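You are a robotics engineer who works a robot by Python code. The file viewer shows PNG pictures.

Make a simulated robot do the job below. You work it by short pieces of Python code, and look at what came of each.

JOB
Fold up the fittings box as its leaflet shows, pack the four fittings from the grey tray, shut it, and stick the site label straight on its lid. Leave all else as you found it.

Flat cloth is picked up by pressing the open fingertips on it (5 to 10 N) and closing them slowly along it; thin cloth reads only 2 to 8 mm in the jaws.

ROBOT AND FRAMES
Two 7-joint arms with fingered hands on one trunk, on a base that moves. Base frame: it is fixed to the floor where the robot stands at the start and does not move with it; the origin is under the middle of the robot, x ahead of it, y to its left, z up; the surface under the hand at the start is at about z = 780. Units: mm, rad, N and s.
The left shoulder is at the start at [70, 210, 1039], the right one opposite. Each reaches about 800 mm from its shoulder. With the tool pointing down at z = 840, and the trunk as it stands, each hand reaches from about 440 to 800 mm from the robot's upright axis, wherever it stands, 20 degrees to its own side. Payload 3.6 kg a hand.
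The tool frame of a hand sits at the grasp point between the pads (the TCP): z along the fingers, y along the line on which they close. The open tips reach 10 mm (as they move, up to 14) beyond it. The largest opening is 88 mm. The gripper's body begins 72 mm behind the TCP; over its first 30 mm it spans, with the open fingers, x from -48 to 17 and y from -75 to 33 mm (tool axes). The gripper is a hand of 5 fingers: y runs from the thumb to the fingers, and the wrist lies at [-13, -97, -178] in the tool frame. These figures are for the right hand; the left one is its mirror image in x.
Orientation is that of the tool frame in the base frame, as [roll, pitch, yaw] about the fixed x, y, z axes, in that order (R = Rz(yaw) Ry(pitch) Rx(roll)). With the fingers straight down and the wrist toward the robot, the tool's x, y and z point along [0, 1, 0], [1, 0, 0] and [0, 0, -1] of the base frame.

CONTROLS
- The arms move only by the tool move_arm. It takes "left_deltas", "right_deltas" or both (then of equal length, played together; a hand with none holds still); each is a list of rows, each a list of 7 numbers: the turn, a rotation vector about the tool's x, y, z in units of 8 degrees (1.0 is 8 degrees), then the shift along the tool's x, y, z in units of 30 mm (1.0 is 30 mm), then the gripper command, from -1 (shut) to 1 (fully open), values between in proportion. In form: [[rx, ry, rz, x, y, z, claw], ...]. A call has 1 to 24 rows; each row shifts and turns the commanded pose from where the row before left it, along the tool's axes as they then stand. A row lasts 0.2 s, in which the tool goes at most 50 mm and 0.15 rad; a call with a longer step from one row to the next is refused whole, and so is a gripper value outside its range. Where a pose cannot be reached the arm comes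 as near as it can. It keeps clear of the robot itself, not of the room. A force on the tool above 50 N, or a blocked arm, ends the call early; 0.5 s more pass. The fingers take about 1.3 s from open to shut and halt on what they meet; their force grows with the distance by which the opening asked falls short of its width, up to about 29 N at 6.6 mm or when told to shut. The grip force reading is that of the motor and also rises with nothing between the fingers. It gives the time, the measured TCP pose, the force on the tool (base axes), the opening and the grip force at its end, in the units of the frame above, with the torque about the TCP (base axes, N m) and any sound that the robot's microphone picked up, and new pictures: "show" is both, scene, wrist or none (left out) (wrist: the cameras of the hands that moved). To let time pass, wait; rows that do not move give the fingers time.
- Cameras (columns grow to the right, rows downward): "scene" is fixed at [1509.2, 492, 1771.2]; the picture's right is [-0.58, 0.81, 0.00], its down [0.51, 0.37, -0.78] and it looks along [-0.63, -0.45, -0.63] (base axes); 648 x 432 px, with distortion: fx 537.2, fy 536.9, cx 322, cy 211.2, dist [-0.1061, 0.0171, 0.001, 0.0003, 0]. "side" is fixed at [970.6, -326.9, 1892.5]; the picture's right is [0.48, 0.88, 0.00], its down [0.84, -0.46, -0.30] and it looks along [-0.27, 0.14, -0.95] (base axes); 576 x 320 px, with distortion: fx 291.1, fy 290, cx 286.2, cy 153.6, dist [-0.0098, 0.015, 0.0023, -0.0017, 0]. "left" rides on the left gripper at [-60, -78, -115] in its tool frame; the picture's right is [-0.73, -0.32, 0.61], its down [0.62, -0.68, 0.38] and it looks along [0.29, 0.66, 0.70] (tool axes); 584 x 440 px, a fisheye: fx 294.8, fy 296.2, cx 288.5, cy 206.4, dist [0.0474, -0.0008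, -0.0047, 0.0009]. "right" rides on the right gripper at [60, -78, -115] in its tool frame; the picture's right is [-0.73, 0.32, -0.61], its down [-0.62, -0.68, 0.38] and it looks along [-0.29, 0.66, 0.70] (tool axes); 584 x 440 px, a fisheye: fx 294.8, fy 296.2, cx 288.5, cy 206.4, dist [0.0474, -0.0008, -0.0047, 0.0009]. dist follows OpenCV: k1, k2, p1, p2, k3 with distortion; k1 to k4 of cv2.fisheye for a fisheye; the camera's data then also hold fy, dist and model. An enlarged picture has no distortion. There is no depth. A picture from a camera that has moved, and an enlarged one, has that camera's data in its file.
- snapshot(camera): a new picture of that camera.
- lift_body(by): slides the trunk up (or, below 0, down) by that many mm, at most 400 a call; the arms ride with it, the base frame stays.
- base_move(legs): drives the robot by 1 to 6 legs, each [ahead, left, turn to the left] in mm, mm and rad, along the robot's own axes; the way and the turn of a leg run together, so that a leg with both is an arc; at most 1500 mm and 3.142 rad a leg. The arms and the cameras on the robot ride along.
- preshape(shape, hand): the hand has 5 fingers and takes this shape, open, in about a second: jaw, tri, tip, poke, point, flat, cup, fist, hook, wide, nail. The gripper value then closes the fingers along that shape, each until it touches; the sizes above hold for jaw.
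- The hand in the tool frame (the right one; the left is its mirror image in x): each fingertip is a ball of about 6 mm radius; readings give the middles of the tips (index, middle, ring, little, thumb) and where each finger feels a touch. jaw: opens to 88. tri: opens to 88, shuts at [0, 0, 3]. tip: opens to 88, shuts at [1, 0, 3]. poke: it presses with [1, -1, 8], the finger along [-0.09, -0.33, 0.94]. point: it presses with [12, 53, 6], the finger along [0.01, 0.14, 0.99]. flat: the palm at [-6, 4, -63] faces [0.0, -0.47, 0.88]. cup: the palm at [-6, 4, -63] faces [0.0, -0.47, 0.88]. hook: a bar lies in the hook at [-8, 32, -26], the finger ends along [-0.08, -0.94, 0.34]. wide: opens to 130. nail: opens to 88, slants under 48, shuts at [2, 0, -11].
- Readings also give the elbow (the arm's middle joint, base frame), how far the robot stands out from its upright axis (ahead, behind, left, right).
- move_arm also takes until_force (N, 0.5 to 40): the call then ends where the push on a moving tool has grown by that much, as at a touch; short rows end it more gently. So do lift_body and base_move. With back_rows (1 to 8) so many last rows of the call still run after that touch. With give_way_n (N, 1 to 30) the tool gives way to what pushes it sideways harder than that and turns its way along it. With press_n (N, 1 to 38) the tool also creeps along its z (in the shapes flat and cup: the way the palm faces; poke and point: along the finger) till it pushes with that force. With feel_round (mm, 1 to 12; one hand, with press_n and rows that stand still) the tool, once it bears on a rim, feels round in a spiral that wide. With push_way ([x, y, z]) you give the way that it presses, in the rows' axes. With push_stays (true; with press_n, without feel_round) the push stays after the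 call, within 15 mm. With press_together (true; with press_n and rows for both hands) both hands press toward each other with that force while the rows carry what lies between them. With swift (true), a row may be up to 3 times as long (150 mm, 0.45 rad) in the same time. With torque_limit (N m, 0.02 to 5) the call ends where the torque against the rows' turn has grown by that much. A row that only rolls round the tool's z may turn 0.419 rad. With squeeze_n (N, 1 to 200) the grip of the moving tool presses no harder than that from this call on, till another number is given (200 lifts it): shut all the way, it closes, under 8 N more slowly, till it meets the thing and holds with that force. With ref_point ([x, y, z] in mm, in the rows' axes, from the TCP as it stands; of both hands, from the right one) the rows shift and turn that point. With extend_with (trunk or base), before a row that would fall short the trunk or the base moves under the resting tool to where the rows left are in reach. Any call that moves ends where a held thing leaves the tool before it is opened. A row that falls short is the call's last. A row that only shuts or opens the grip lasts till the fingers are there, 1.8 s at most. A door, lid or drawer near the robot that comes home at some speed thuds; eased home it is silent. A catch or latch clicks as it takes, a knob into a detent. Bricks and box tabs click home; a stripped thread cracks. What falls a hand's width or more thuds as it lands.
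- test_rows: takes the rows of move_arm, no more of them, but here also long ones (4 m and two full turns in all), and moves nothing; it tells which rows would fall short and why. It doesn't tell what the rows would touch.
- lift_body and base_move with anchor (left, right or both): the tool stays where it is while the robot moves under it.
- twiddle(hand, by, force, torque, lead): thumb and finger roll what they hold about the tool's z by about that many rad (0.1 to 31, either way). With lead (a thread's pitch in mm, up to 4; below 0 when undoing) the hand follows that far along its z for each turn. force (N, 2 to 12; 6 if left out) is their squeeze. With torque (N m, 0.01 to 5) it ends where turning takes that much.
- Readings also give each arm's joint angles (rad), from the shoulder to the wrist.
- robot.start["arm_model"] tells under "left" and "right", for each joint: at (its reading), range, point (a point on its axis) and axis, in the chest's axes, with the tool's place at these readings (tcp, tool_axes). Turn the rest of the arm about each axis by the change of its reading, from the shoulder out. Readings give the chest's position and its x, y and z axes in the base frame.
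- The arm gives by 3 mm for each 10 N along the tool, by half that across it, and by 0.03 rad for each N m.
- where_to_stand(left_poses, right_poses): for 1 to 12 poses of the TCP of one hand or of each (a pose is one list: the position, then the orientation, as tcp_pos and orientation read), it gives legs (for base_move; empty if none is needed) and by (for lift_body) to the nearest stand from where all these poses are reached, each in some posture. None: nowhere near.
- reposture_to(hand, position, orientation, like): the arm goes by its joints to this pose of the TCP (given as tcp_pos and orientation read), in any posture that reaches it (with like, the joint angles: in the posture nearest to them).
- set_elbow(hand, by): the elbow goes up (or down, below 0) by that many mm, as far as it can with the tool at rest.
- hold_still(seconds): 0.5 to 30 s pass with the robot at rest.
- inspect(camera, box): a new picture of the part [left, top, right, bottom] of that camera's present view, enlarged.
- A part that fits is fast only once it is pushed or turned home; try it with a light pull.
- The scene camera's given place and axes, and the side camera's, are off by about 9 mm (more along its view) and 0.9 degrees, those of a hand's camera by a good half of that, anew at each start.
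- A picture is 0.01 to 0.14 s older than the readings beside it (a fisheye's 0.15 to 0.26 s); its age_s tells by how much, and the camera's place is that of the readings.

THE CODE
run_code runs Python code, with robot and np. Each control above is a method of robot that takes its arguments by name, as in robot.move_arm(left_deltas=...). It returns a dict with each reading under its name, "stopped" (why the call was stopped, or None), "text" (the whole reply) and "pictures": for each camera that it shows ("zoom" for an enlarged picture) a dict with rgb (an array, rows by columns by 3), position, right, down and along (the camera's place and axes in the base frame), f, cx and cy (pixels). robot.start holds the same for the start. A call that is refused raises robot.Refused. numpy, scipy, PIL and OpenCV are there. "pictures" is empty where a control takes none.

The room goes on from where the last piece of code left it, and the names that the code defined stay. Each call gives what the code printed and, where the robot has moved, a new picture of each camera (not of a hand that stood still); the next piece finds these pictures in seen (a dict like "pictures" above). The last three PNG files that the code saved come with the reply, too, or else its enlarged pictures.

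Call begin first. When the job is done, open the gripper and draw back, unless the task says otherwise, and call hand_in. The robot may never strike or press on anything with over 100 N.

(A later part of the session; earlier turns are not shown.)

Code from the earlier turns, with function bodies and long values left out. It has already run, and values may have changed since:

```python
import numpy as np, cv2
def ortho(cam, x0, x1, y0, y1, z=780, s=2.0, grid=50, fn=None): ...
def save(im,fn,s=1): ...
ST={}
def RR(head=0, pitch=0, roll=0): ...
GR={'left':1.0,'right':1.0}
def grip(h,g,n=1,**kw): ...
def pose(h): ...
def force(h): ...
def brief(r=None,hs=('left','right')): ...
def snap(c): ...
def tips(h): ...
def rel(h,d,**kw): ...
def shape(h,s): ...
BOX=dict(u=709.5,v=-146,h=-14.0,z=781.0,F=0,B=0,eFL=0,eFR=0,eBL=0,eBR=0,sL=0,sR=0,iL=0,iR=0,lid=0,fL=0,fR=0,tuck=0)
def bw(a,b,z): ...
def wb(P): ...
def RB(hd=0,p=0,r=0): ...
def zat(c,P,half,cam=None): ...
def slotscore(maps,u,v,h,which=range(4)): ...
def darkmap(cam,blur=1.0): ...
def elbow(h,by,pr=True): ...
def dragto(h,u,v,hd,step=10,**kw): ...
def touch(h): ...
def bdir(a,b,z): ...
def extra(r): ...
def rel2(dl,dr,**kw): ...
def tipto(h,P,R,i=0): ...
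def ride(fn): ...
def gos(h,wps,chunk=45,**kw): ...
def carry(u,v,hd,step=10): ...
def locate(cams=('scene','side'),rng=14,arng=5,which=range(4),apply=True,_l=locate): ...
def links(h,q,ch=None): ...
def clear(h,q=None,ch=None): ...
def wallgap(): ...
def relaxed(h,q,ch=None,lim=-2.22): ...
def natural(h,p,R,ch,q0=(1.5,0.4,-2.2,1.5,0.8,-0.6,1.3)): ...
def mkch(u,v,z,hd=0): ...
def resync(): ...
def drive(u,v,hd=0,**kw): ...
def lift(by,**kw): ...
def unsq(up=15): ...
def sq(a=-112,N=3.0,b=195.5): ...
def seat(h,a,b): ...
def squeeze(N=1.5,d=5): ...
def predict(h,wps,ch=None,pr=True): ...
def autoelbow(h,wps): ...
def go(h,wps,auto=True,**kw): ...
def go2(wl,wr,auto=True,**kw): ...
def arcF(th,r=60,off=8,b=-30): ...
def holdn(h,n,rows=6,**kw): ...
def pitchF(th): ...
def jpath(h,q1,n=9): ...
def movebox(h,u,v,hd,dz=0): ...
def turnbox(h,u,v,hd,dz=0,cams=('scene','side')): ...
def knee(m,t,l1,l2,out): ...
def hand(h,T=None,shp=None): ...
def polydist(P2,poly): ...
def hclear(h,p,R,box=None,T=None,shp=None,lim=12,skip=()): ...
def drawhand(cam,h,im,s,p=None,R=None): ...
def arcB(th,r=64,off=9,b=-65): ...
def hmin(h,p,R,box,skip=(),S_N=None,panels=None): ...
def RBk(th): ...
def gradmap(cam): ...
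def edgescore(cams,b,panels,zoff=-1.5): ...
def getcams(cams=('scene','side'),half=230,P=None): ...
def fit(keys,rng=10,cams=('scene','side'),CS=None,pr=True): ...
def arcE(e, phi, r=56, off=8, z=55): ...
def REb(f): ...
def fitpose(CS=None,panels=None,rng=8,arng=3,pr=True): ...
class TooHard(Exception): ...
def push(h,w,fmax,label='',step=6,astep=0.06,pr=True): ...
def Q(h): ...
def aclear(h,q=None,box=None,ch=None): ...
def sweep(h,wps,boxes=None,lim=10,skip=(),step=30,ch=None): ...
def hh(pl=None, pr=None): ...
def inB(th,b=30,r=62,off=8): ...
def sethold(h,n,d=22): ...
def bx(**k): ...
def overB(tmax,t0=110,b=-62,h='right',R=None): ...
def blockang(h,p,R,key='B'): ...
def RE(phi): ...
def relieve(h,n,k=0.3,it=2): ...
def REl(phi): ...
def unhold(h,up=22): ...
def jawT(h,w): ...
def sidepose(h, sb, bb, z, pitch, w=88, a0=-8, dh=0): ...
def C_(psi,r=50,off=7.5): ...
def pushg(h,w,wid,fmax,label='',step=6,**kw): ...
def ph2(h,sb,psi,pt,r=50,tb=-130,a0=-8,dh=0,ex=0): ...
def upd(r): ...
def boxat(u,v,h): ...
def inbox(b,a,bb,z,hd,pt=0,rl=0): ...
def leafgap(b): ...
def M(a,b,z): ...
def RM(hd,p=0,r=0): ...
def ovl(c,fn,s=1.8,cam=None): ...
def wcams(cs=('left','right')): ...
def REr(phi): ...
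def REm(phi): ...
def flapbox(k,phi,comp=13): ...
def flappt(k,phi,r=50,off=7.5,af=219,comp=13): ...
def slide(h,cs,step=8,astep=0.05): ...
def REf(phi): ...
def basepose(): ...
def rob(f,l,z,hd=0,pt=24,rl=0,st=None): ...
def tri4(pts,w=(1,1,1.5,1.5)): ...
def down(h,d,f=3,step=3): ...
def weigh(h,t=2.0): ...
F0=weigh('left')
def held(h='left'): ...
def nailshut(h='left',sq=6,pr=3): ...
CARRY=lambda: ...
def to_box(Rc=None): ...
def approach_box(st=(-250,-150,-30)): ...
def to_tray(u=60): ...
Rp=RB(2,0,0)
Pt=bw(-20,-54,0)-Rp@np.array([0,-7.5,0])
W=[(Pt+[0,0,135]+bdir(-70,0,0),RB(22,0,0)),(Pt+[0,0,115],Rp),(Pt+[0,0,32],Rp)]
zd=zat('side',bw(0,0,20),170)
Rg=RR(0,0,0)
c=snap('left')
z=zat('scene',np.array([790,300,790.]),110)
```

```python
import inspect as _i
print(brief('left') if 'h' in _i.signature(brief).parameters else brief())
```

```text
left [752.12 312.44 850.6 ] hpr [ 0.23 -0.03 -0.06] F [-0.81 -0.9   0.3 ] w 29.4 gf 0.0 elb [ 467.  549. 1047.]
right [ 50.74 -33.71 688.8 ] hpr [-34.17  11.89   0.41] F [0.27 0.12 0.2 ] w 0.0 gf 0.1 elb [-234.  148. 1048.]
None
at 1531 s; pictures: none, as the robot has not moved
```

```python
import dis
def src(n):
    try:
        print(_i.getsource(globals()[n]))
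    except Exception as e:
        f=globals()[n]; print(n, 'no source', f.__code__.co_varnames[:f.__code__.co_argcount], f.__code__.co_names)
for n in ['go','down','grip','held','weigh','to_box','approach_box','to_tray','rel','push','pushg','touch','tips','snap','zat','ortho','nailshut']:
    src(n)
c=snap('left'); 
print(type(c), c.keys() if isinstance(c,dict) else None)
save(c['rgb'],'a.png',2)
cs=snap('side')
o=ortho(cs,480,900,240,540,z=795,s=2.5,grid=50,fn='b.png')
```

```text
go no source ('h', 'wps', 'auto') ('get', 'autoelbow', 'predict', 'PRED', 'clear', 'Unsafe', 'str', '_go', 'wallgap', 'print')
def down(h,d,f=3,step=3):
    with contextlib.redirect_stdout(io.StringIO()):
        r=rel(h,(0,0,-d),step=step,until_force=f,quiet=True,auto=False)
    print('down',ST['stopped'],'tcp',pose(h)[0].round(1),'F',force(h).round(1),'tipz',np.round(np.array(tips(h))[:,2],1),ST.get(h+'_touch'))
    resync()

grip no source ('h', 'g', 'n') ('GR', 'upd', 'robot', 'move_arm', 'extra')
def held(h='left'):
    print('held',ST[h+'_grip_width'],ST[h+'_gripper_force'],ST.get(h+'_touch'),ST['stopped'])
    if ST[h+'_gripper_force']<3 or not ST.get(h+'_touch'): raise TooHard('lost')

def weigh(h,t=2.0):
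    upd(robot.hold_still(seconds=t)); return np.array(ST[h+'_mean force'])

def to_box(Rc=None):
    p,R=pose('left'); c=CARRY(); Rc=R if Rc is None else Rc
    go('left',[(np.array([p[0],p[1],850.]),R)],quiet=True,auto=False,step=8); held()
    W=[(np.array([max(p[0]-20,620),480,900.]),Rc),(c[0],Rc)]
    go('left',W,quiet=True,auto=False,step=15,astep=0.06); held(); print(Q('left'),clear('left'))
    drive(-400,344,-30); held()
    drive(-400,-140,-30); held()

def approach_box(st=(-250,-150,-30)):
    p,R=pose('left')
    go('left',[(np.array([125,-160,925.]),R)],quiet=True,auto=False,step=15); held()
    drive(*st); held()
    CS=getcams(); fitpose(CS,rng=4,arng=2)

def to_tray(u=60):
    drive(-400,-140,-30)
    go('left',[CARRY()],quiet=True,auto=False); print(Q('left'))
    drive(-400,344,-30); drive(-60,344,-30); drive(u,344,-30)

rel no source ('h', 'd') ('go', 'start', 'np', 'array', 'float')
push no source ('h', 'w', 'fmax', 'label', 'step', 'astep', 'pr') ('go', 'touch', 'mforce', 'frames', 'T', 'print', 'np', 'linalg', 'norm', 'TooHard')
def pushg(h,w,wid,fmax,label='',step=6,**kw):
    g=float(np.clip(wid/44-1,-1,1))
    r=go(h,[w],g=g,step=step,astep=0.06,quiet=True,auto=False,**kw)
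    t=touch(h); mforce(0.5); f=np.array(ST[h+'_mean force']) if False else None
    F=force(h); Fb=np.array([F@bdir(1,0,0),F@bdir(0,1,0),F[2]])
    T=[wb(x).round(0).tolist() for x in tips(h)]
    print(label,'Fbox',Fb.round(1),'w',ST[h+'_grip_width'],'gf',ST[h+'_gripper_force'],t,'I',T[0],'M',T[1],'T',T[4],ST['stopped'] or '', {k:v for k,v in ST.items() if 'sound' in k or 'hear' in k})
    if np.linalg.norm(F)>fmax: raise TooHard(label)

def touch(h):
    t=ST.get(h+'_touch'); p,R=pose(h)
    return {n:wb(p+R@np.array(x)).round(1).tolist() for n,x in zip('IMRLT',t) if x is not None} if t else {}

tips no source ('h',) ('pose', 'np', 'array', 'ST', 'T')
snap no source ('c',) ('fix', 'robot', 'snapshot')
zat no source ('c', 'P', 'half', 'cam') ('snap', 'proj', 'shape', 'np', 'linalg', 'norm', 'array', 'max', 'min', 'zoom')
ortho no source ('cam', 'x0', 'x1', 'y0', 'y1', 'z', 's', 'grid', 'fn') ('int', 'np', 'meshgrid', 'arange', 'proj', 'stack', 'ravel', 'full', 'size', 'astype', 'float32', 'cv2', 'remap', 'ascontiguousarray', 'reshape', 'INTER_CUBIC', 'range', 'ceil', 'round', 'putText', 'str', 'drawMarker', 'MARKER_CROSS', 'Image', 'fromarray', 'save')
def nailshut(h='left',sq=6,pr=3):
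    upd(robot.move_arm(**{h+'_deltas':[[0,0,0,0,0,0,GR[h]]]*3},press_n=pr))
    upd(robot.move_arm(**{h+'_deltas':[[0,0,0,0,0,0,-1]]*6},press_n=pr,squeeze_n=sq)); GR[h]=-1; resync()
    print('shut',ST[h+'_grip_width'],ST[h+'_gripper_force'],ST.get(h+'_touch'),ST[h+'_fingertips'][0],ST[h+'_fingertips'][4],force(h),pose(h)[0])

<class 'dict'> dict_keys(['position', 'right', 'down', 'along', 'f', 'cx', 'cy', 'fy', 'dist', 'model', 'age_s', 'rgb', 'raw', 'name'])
at 1531 s; pictures: a.png, b.png
```

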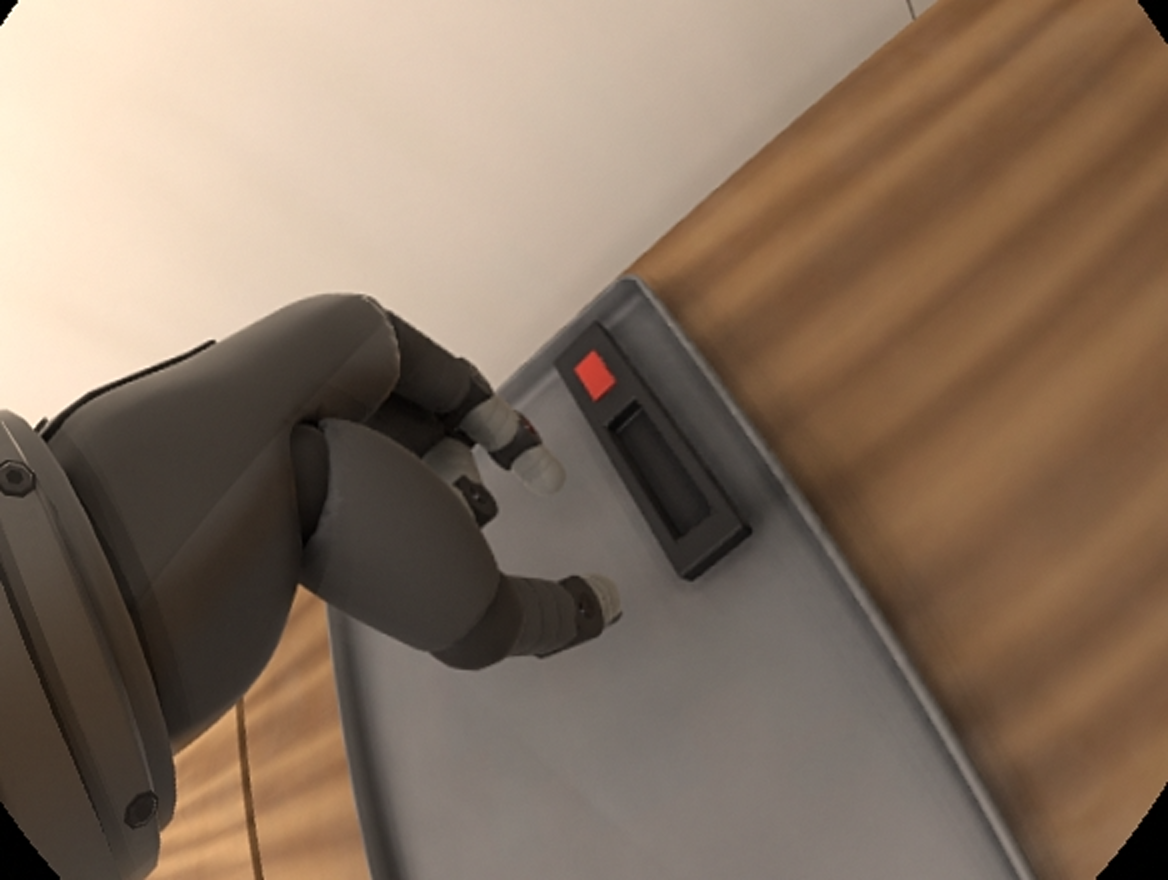

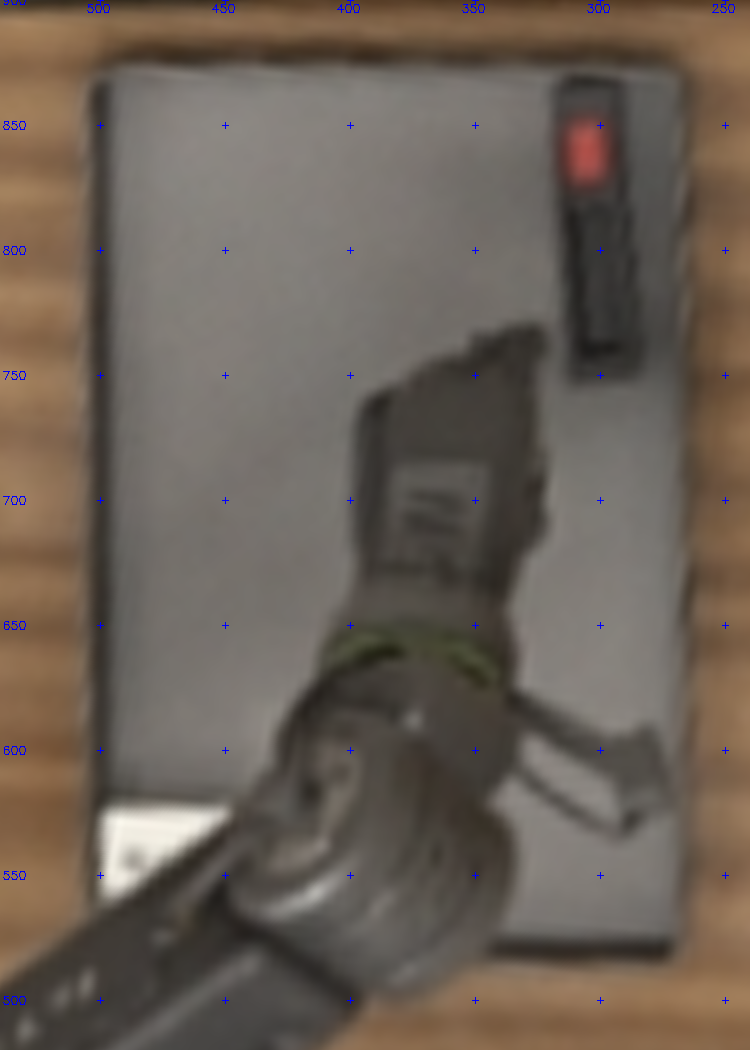

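```python
print(np.round(tips('left'),1), ST['left_fingertips'], GR)
go('left',[(np.array([753,299,815.]),RR(3,0,0))],quiet=True,auto=False,step=8); brief(hs=('left',))
print(np.round(tips('left'),1))
c=snap('left'); save(c['rgb'],'a.png',2)
ortho(c,720,880,260,350,z=795,s=5,grid=10,fn='b.png')
```

```text
[[772.1 312.6 847.5]
 [749.1 319.6 891. ]
 [746.  333.6 897.8]
 [744.6 343.9 901.8]
 [731.  312.4 848.6]] [[0.1, 20.0, 3.1], [7.1, -3.0, -40.4], [21.1, -6.1, -47.2], [31.4, -7.4, -51.2], [0.0, -21.1, 2.0]] {'left': -0.36363636363636365, 'right': 1.0}
left [751.31 300.3  817.7 ] hpr [3.04 0.03 0.29] F [-0.01 -0.22 -0.5 ] w 29.4 gf 0.1 elb [ 461.  524. 1035.]
[[771.3 301.5 814.6]
 [747.9 307.  858.1]
 [744.1 320.8 865. ]
 [742.2 331.  869.1]
 [730.2 299.2 815.7]]
at 1532 s; pictures: scene, left, side, a.png, b.png
```

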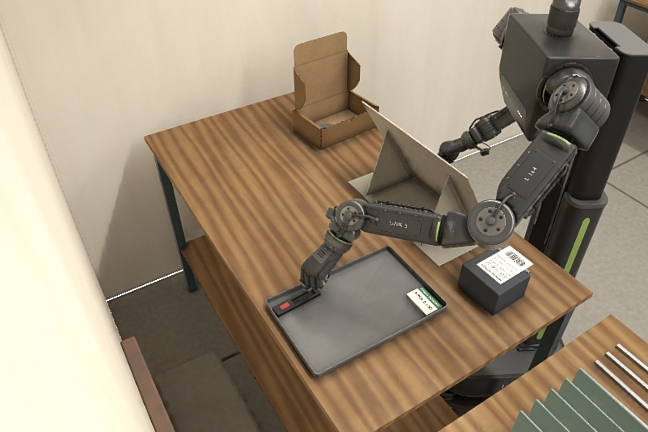

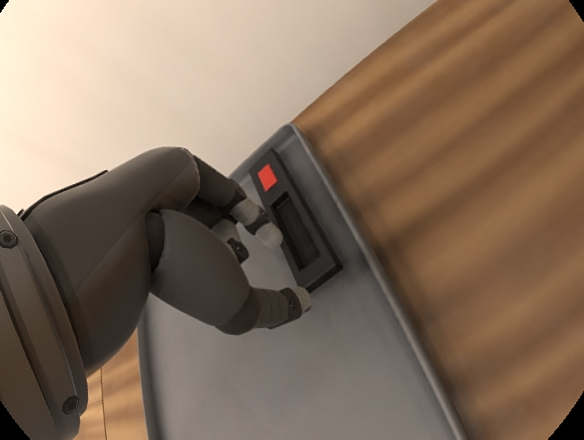

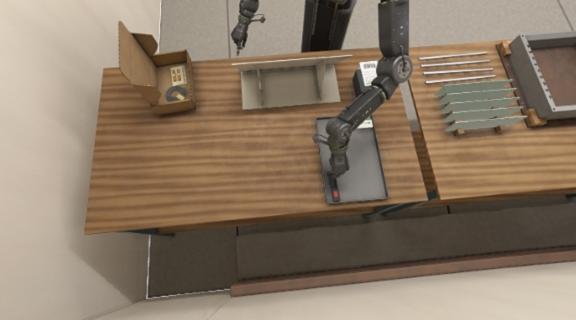

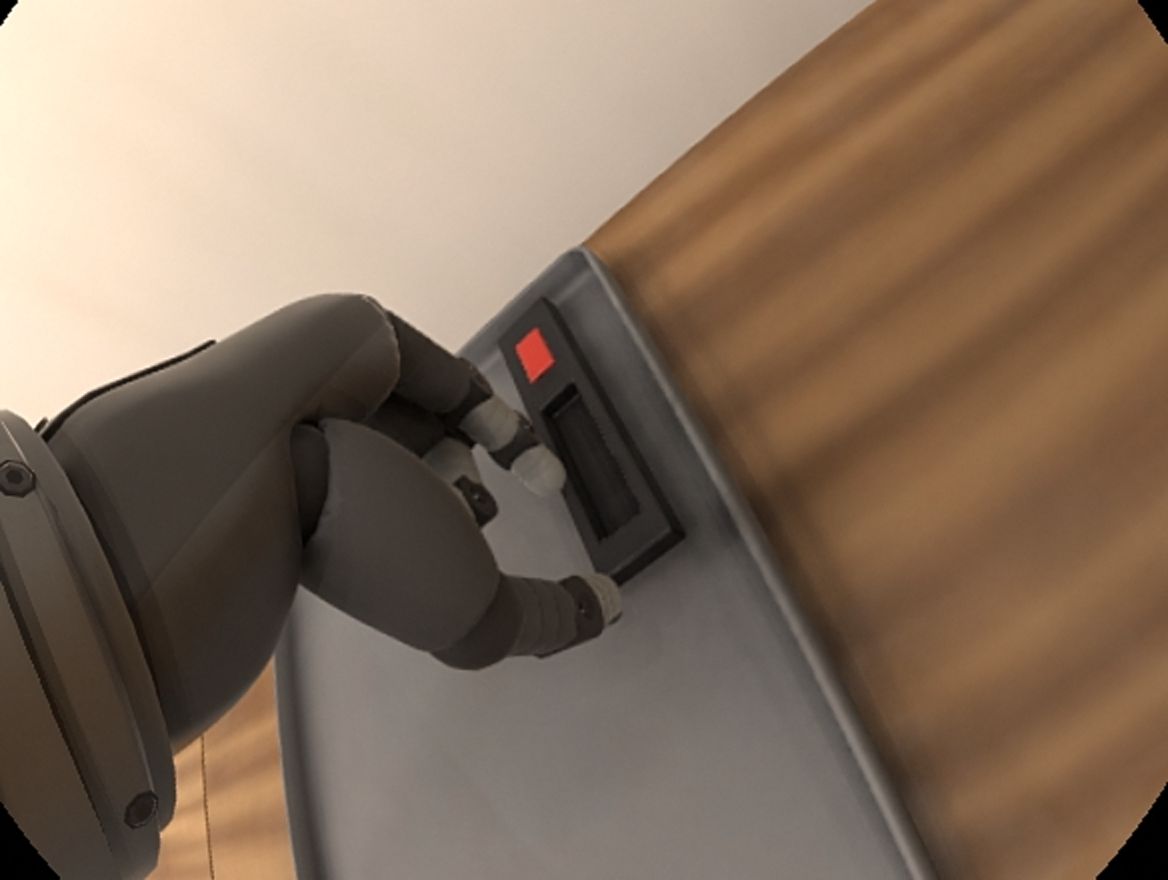

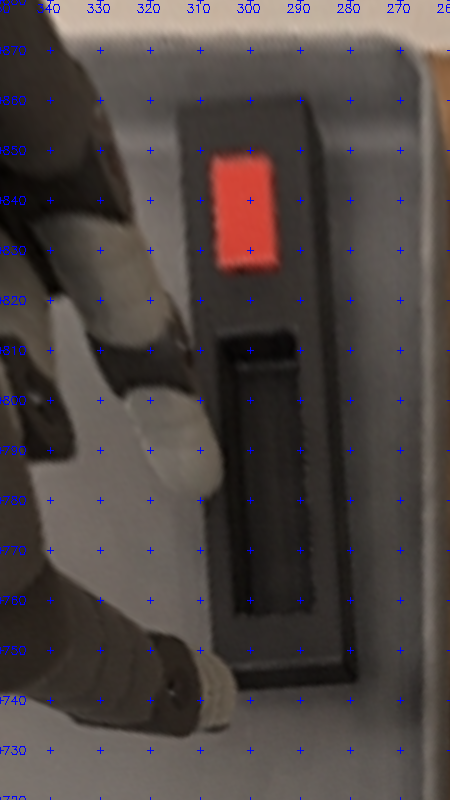

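```python
go('left',[(np.array([753,295,806.]),RR(3,0,0))],quiet=True,auto=False,step=5); brief(hs=('left',))
print(np.round(tips('left'),1)[[0,4]])
c=snap('left')
ortho(c,720,880,260,350,z=795,s=5,grid=10,fn='a.png')
down('left',16,f=1.5,step=2)
c=snap('left')
ortho(c,720,880,260,350,z=795,s=5,grid=10,fn='b.png')
save(c['rgb'],'c.png',2)
```

```text
left [752.24 296.67 807.2 ] hpr [3.04 0.15 0.29] F [0.33 0.25 0.6 ] w 29.4 gf 0.2 elb [ 464.  521. 1035.]
[[772.2 297.8 804.2]
 [731.2 295.6 805.1]]
down stopped in row 7 (left hand): the force on the tool changed by as much as was asked; the commanded pose now lies on the row's line, as far along as the tool got tcp [753.4 297.2 796.7] F [-0.3 -0.9  0.8] tipz [793.7 837.1 844.  848.  794.6] [[-2.7, 21.3, 9.9], None, None, None, None]
at 1535 s; pictures: scene, left, side, a.png, b.png, c.png
```

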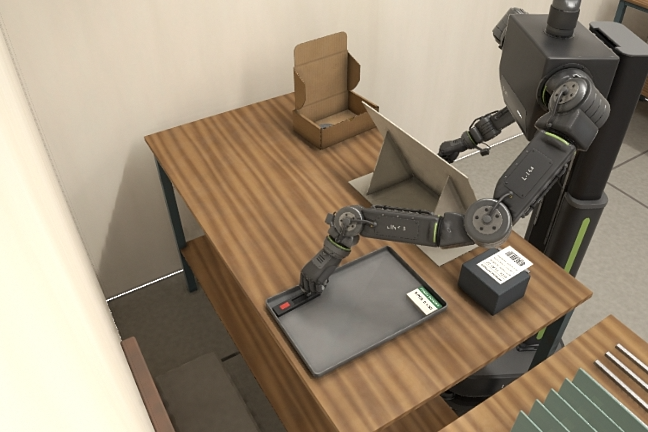

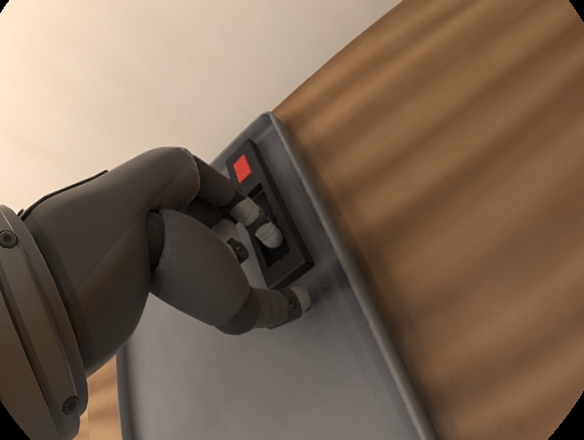

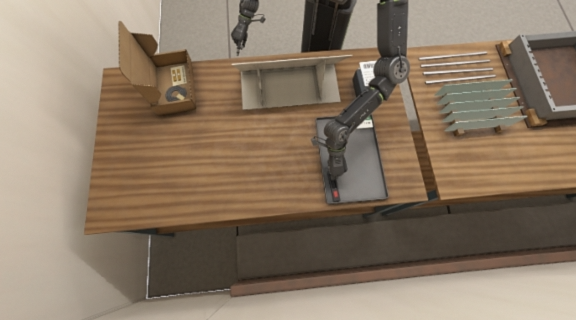

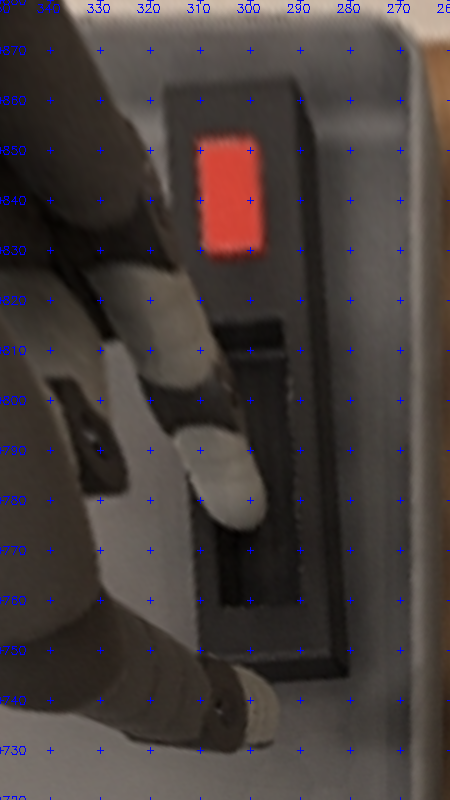

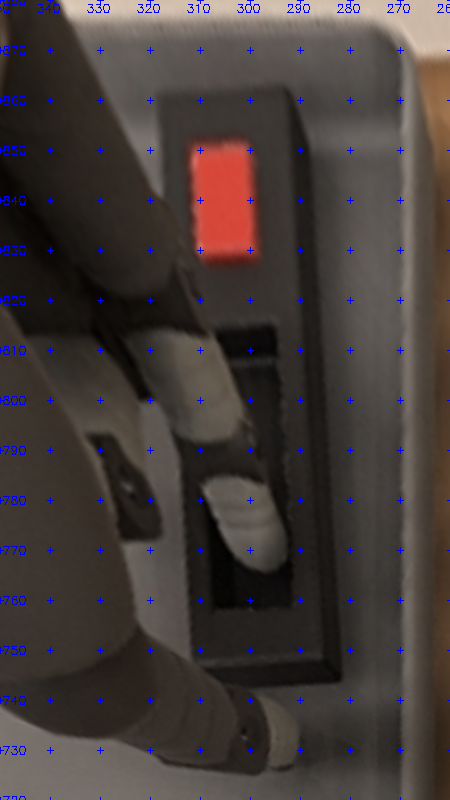

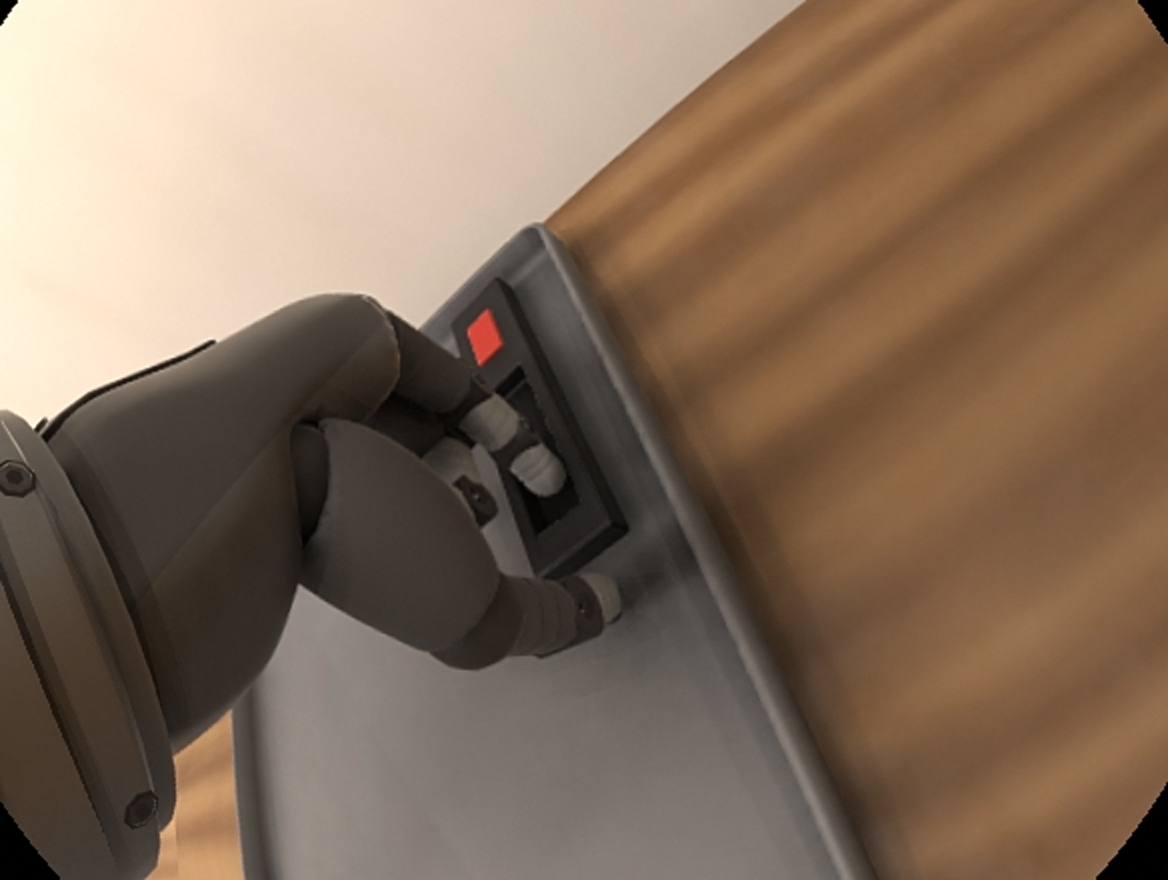

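```python
p,R=pose('left')
go('left',[(np.array([753.5,298.3,796.3]),R)],quiet=True,auto=False,step=2)
grip('left',-1,n=4,squeeze_n=8)
print(ST['left_grip_width'],ST['left_gripper_force'],ST.get('left_touch'),ST['left_fingertips'],force('left'),pose('left')[0])
c=snap('left')
ortho(c,720,880,260,350,z=795,s=5,grid=10,fn='b.png')
```

```text
8.5 8.2 [[-1.3, 6.4, 3.9], None, None, None, [-0.7, -6.6, 3.0]] [[-0.7, 8.2, 3.3], [6.4, -3.0, -45.7], [21.2, -5.4, -51.5], [30.6, -7.0, -57.2], [0.0, -11.1, 1.5]] [-1.39 -0.06  1.3 ] [752.91 297.4  796.9 ]
at 1538 s; pictures: scene, left, side, b.png
```

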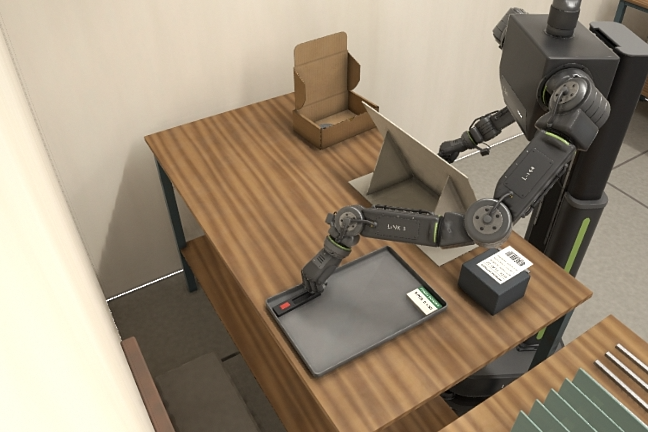

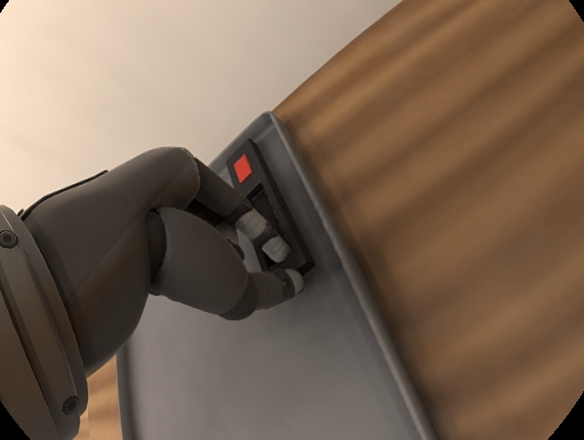

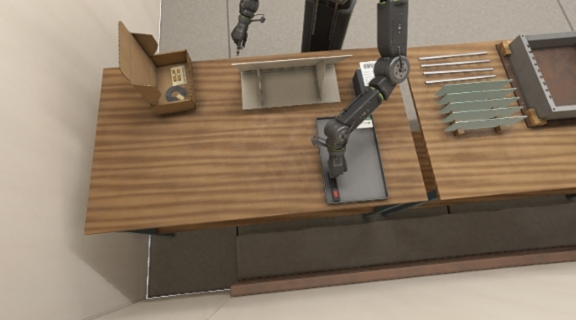

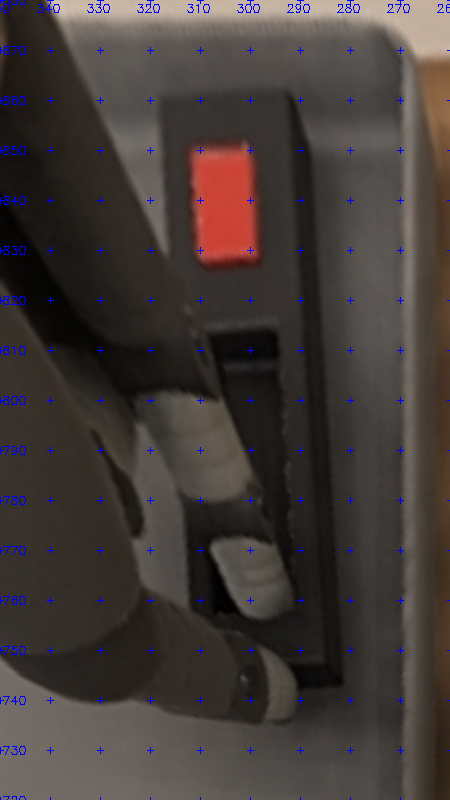

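```python
go('left',[(np.array([730,297,797.5]),RR(3,0,0))],quiet=True,auto=False,step=4); held(); print(force('left'))
go('left',[(np.array([690,330,797.5]),RR(10,0,0))],quiet=True,auto=False,step=4,astep=0.03); held(); print(force('left'))
go('left',[(np.array([650,365,797.5]),RR(18,0,0))],quiet=True,auto=False,step=4,astep=0.03); held(); print(force('left'))
brief(hs=('left',)); print(Q('left'),clear('left'))
c=snap('left')
ortho(c,600,860,280,460,z=795,s=3.5,grid=20,fn='b.png')
```

```text
held 8.1 7.9 [[-1.0, 6.0, 4.0], None, None, None, [0.5, -5.1, 3.9]] None
[-0.26 -0.66 -0.3 ]
held 7.7 7.9 [[1.7, 6.1, 7.3], None, None, None, [2.6, -5.1, 7.0]] None
[ 0.61 -1.15  4.5 ]
held 7.7 7.6 [[1.6, 4.8, 6.7], None, None, None, [2.1, -4.9, 7.0]] None
[ 1.33 -1.05  6.7 ]
left [652.42 363.06 800.6 ] hpr [17.83  0.21 -0.29] F [ 1.33 -1.05  6.7 ] w 7.7 gf 7.6 elb [ 450.  607. 1052.]
[0.61, 0.84, -1.08, 1.7, 0.29, -1.41, 1.7] {'leaf': 71, 'wall': 993, 'table': 105}
at 1546 s; pictures: scene, left, side, b.png
```

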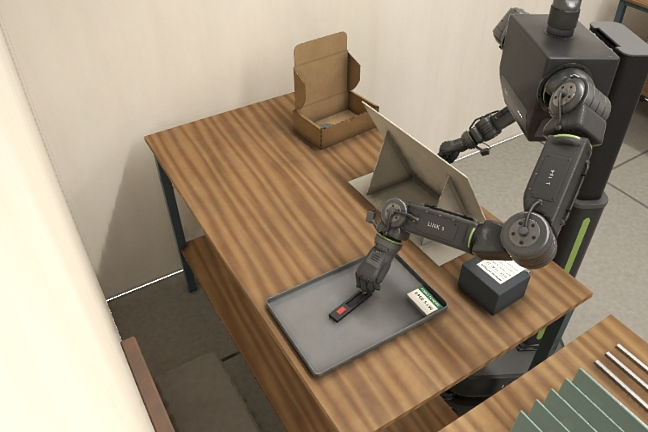

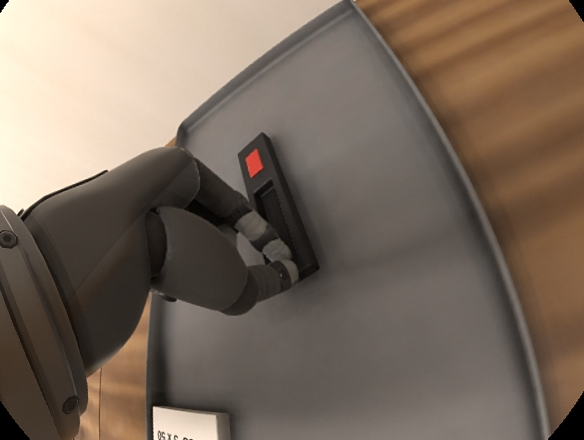

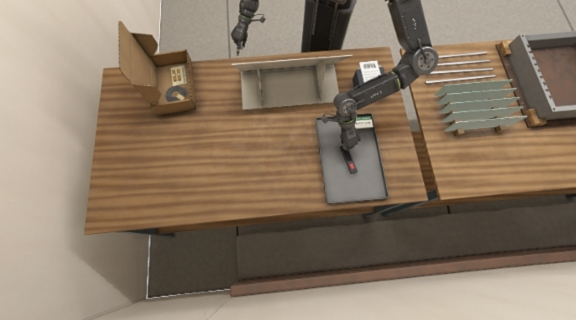

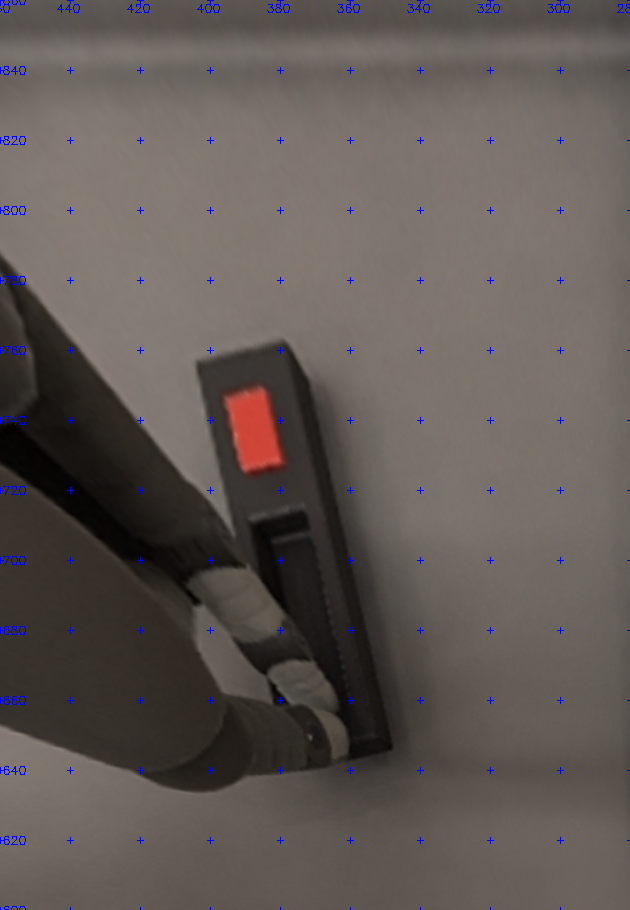

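```python
p,R=pose('left')
go('left',[(np.array([p[0],p[1],801.5]),R)],quiet=True,auto=False,step=2)
grip('left',24/44-1,n=3)
go('left',[(np.array([p[0],p[1],850]),R)],quiet=True,auto=False,step=6)
c1=snap('left')
ortho(c1,600,800,300,460,z=795,s=4.5,grid=20,fn='a.png')
shape('left','tri')
grip('left',55/44-1,n=2)
go('left',[(np.array([700,378,850.]),RR(-75,0,0))],quiet=True,auto=False,step=12,astep=0.08); brief(hs=('left',)); print(Q('left'),clear('left'))
c2=snap('left')
ortho(c2,600,800,300,460,z=795,s=4.5,grid=20,fn='b.png')
```

```text
left [702.55 376.45 850.3 ] hpr [-74.99   0.38  -0.4 ] F [-0.47 -0.42 -0.4 ] w 55.8 gf 0.1 elb [ 490.  642. 1163.]
[1.21, 1.08, -1.69, 1.34, 2.07, -0.59, -0.9] {'leaf': 168, 'wall': 1083, 'table': 155}
at 1558 s; pictures: scene, left, side, a.png, b.png
```

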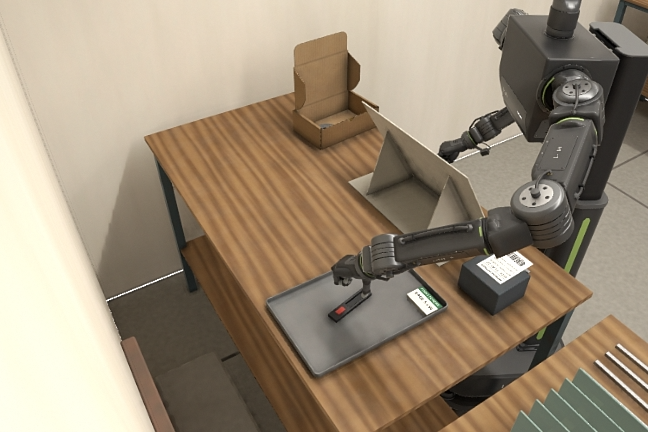

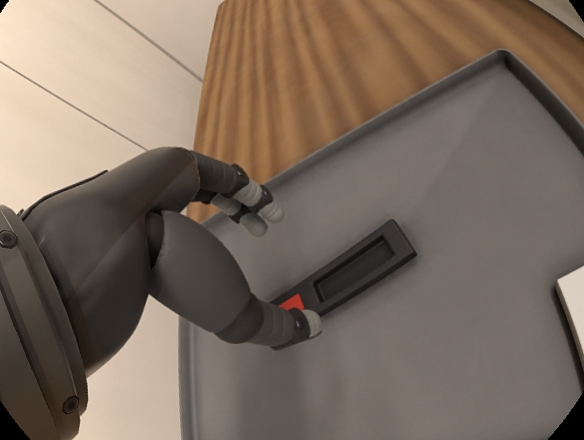

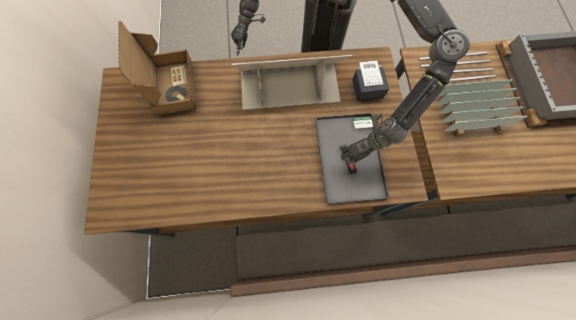

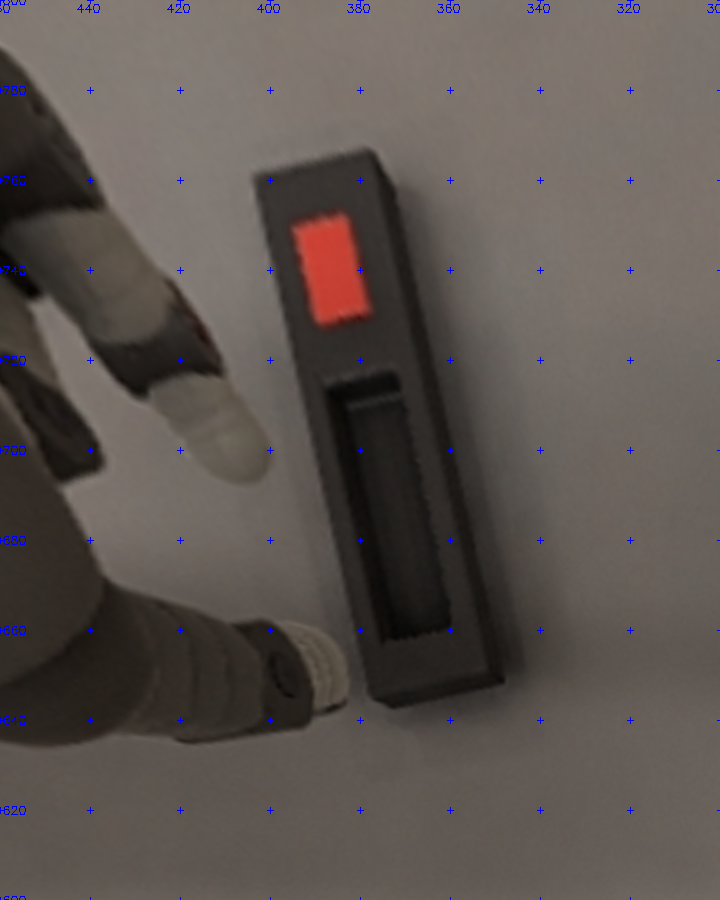

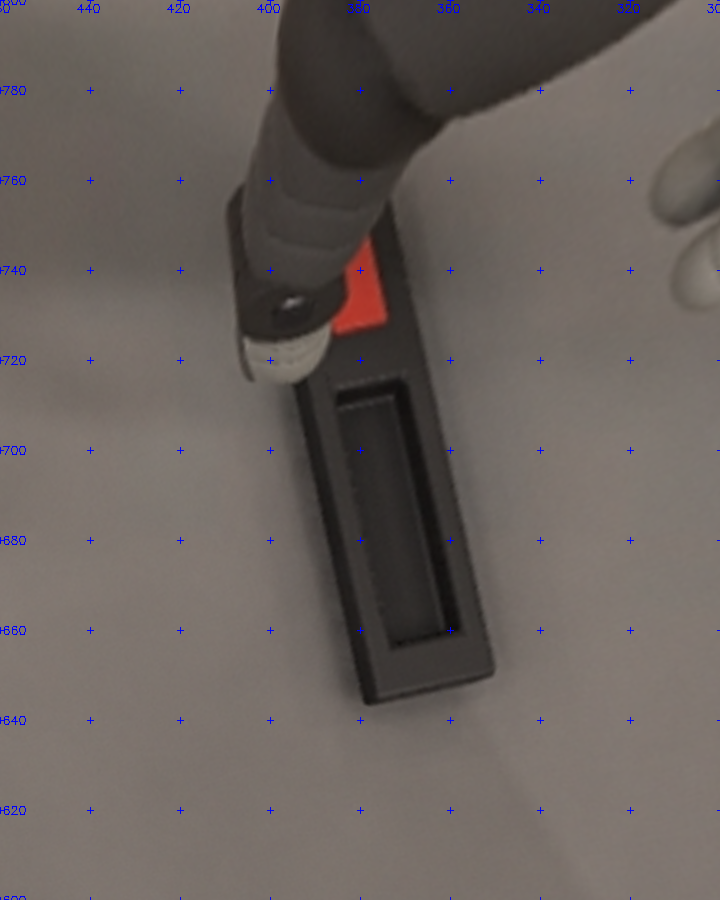

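```python
print(ST['left_fingertips'])
go('left',[(np.array([708,377.5,808.]),RR(-77.5,0,0))],quiet=True,auto=False,step=8); brief(hs=('left',))
down('left',20,f=2,step=2)
c2=snap('left')
ortho(c2,600,800,300,460,z=795,s=4.5,grid=20,fn='b.png')
```

```text
[[-7.3, 33.2, 4.6], [7.0, 33.9, 2.6], [21.7, -6.4, -46.1], [31.4, -6.5, -51.2], [0.0, -33.3, 3.1]]
left [707.59 374.4  808.5 ] hpr [-77.57   0.15  -0.  ] F [0.15 1.16 1.3 ] w 55.8 gf 0.0 elb [ 490.  618. 1133.]
down stopped in row 10 (left hand): the force on the tool changed by as much as was asked; the commanded pose now lies on the row's line, as far along as the tool got tcp [709.5 376.2 793.7] F [-0.5 -0.2  0.2] tipz [789.2 791.2 839.8 844.9 790.5] [None, [10.8, 34.0, 9.2], None, None, None]
at 1562 s; pictures: scene, left, side, b.png
```

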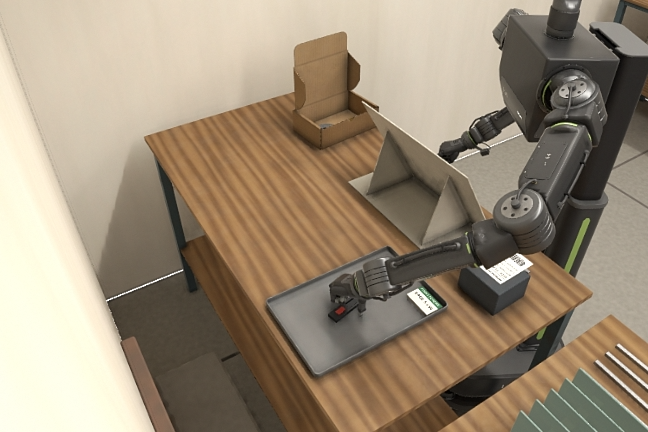

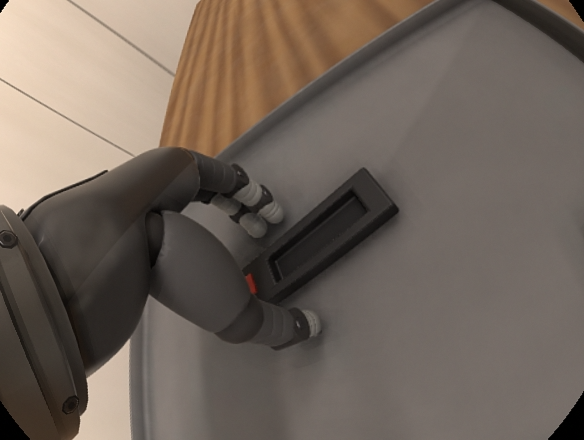

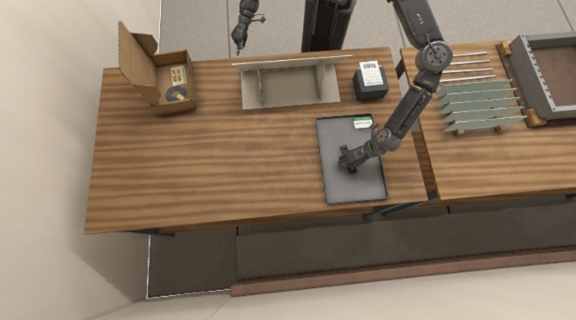

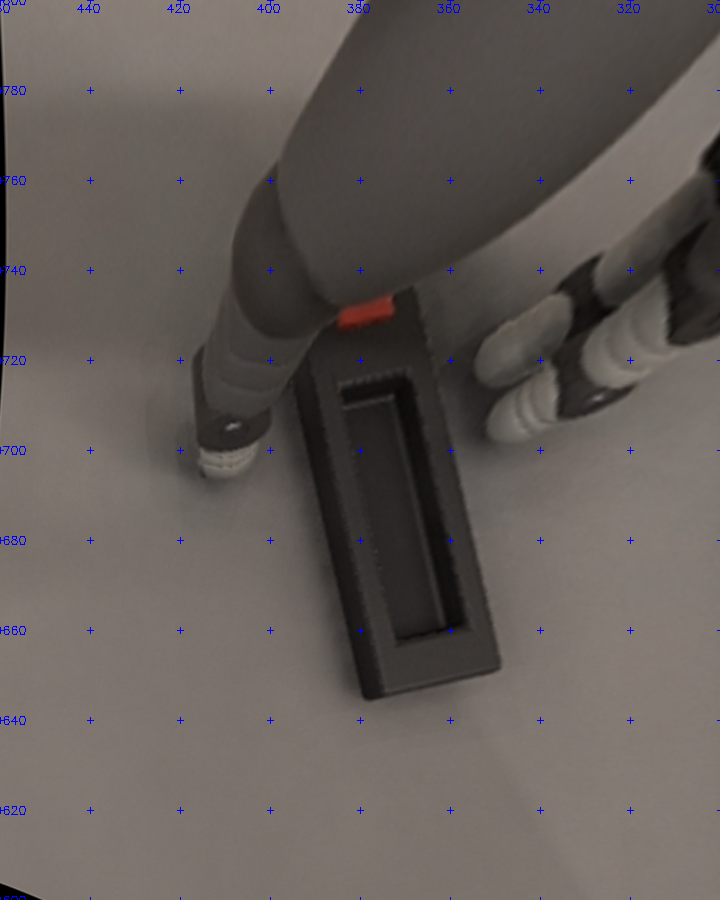

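```python
p,R=pose('left')
go('left',[(p+np.array([0,0,0.7]),R)],quiet=True,auto=False,step=2)
grip('left',-1,n=4,squeeze_n=12)
print(ST['left_grip_width'],ST['left_gripper_force'],ST.get('left_touch'),ST['left_fingertips'],force('left'),pose('left')[0])
p,R=pose('left')
go('left',[(p+np.array([0,0,14]),RR(-77.5,0,0))],quiet=True,auto=False,step=3); held()
w=weigh('left',3); held(); print(w,F0)
c2=snap('left'); save(c2['rgb'],'a.png',2)
```

```text
21.2 11.9 [[-7.1, 11.9, 3.8], [7.8, 12.0, 3.2], None, None, [0.2, -16.4, 1.9]] [[-7.7, 16.3, 5.0], [8.0, 14.6, 3.9], [21.2, -6.5, -51.6], [30.1, -7.6, -56.5], [-0.4, -20.3, 2.0]] [ 0.18  0.08 -0.1 ] [709.51 376.76 793.9 ]
held 21.4 11.8 [[-7.6, 11.7, 4.0], [7.7, 12.1, 2.8], None, None, [-0.1, -15.5, 1.6]] None
held 21.9 12.2 [[-7.5, 12.3, 4.0], [7.6, 12.2, 2.9], None, None, [0.1, -16.2, 3.3]] None
[ 0.04  0.16 -0.49] [ 0.07 -0.16 -0.15]
at 1569 s; pictures: scene, left, side, a.png
```

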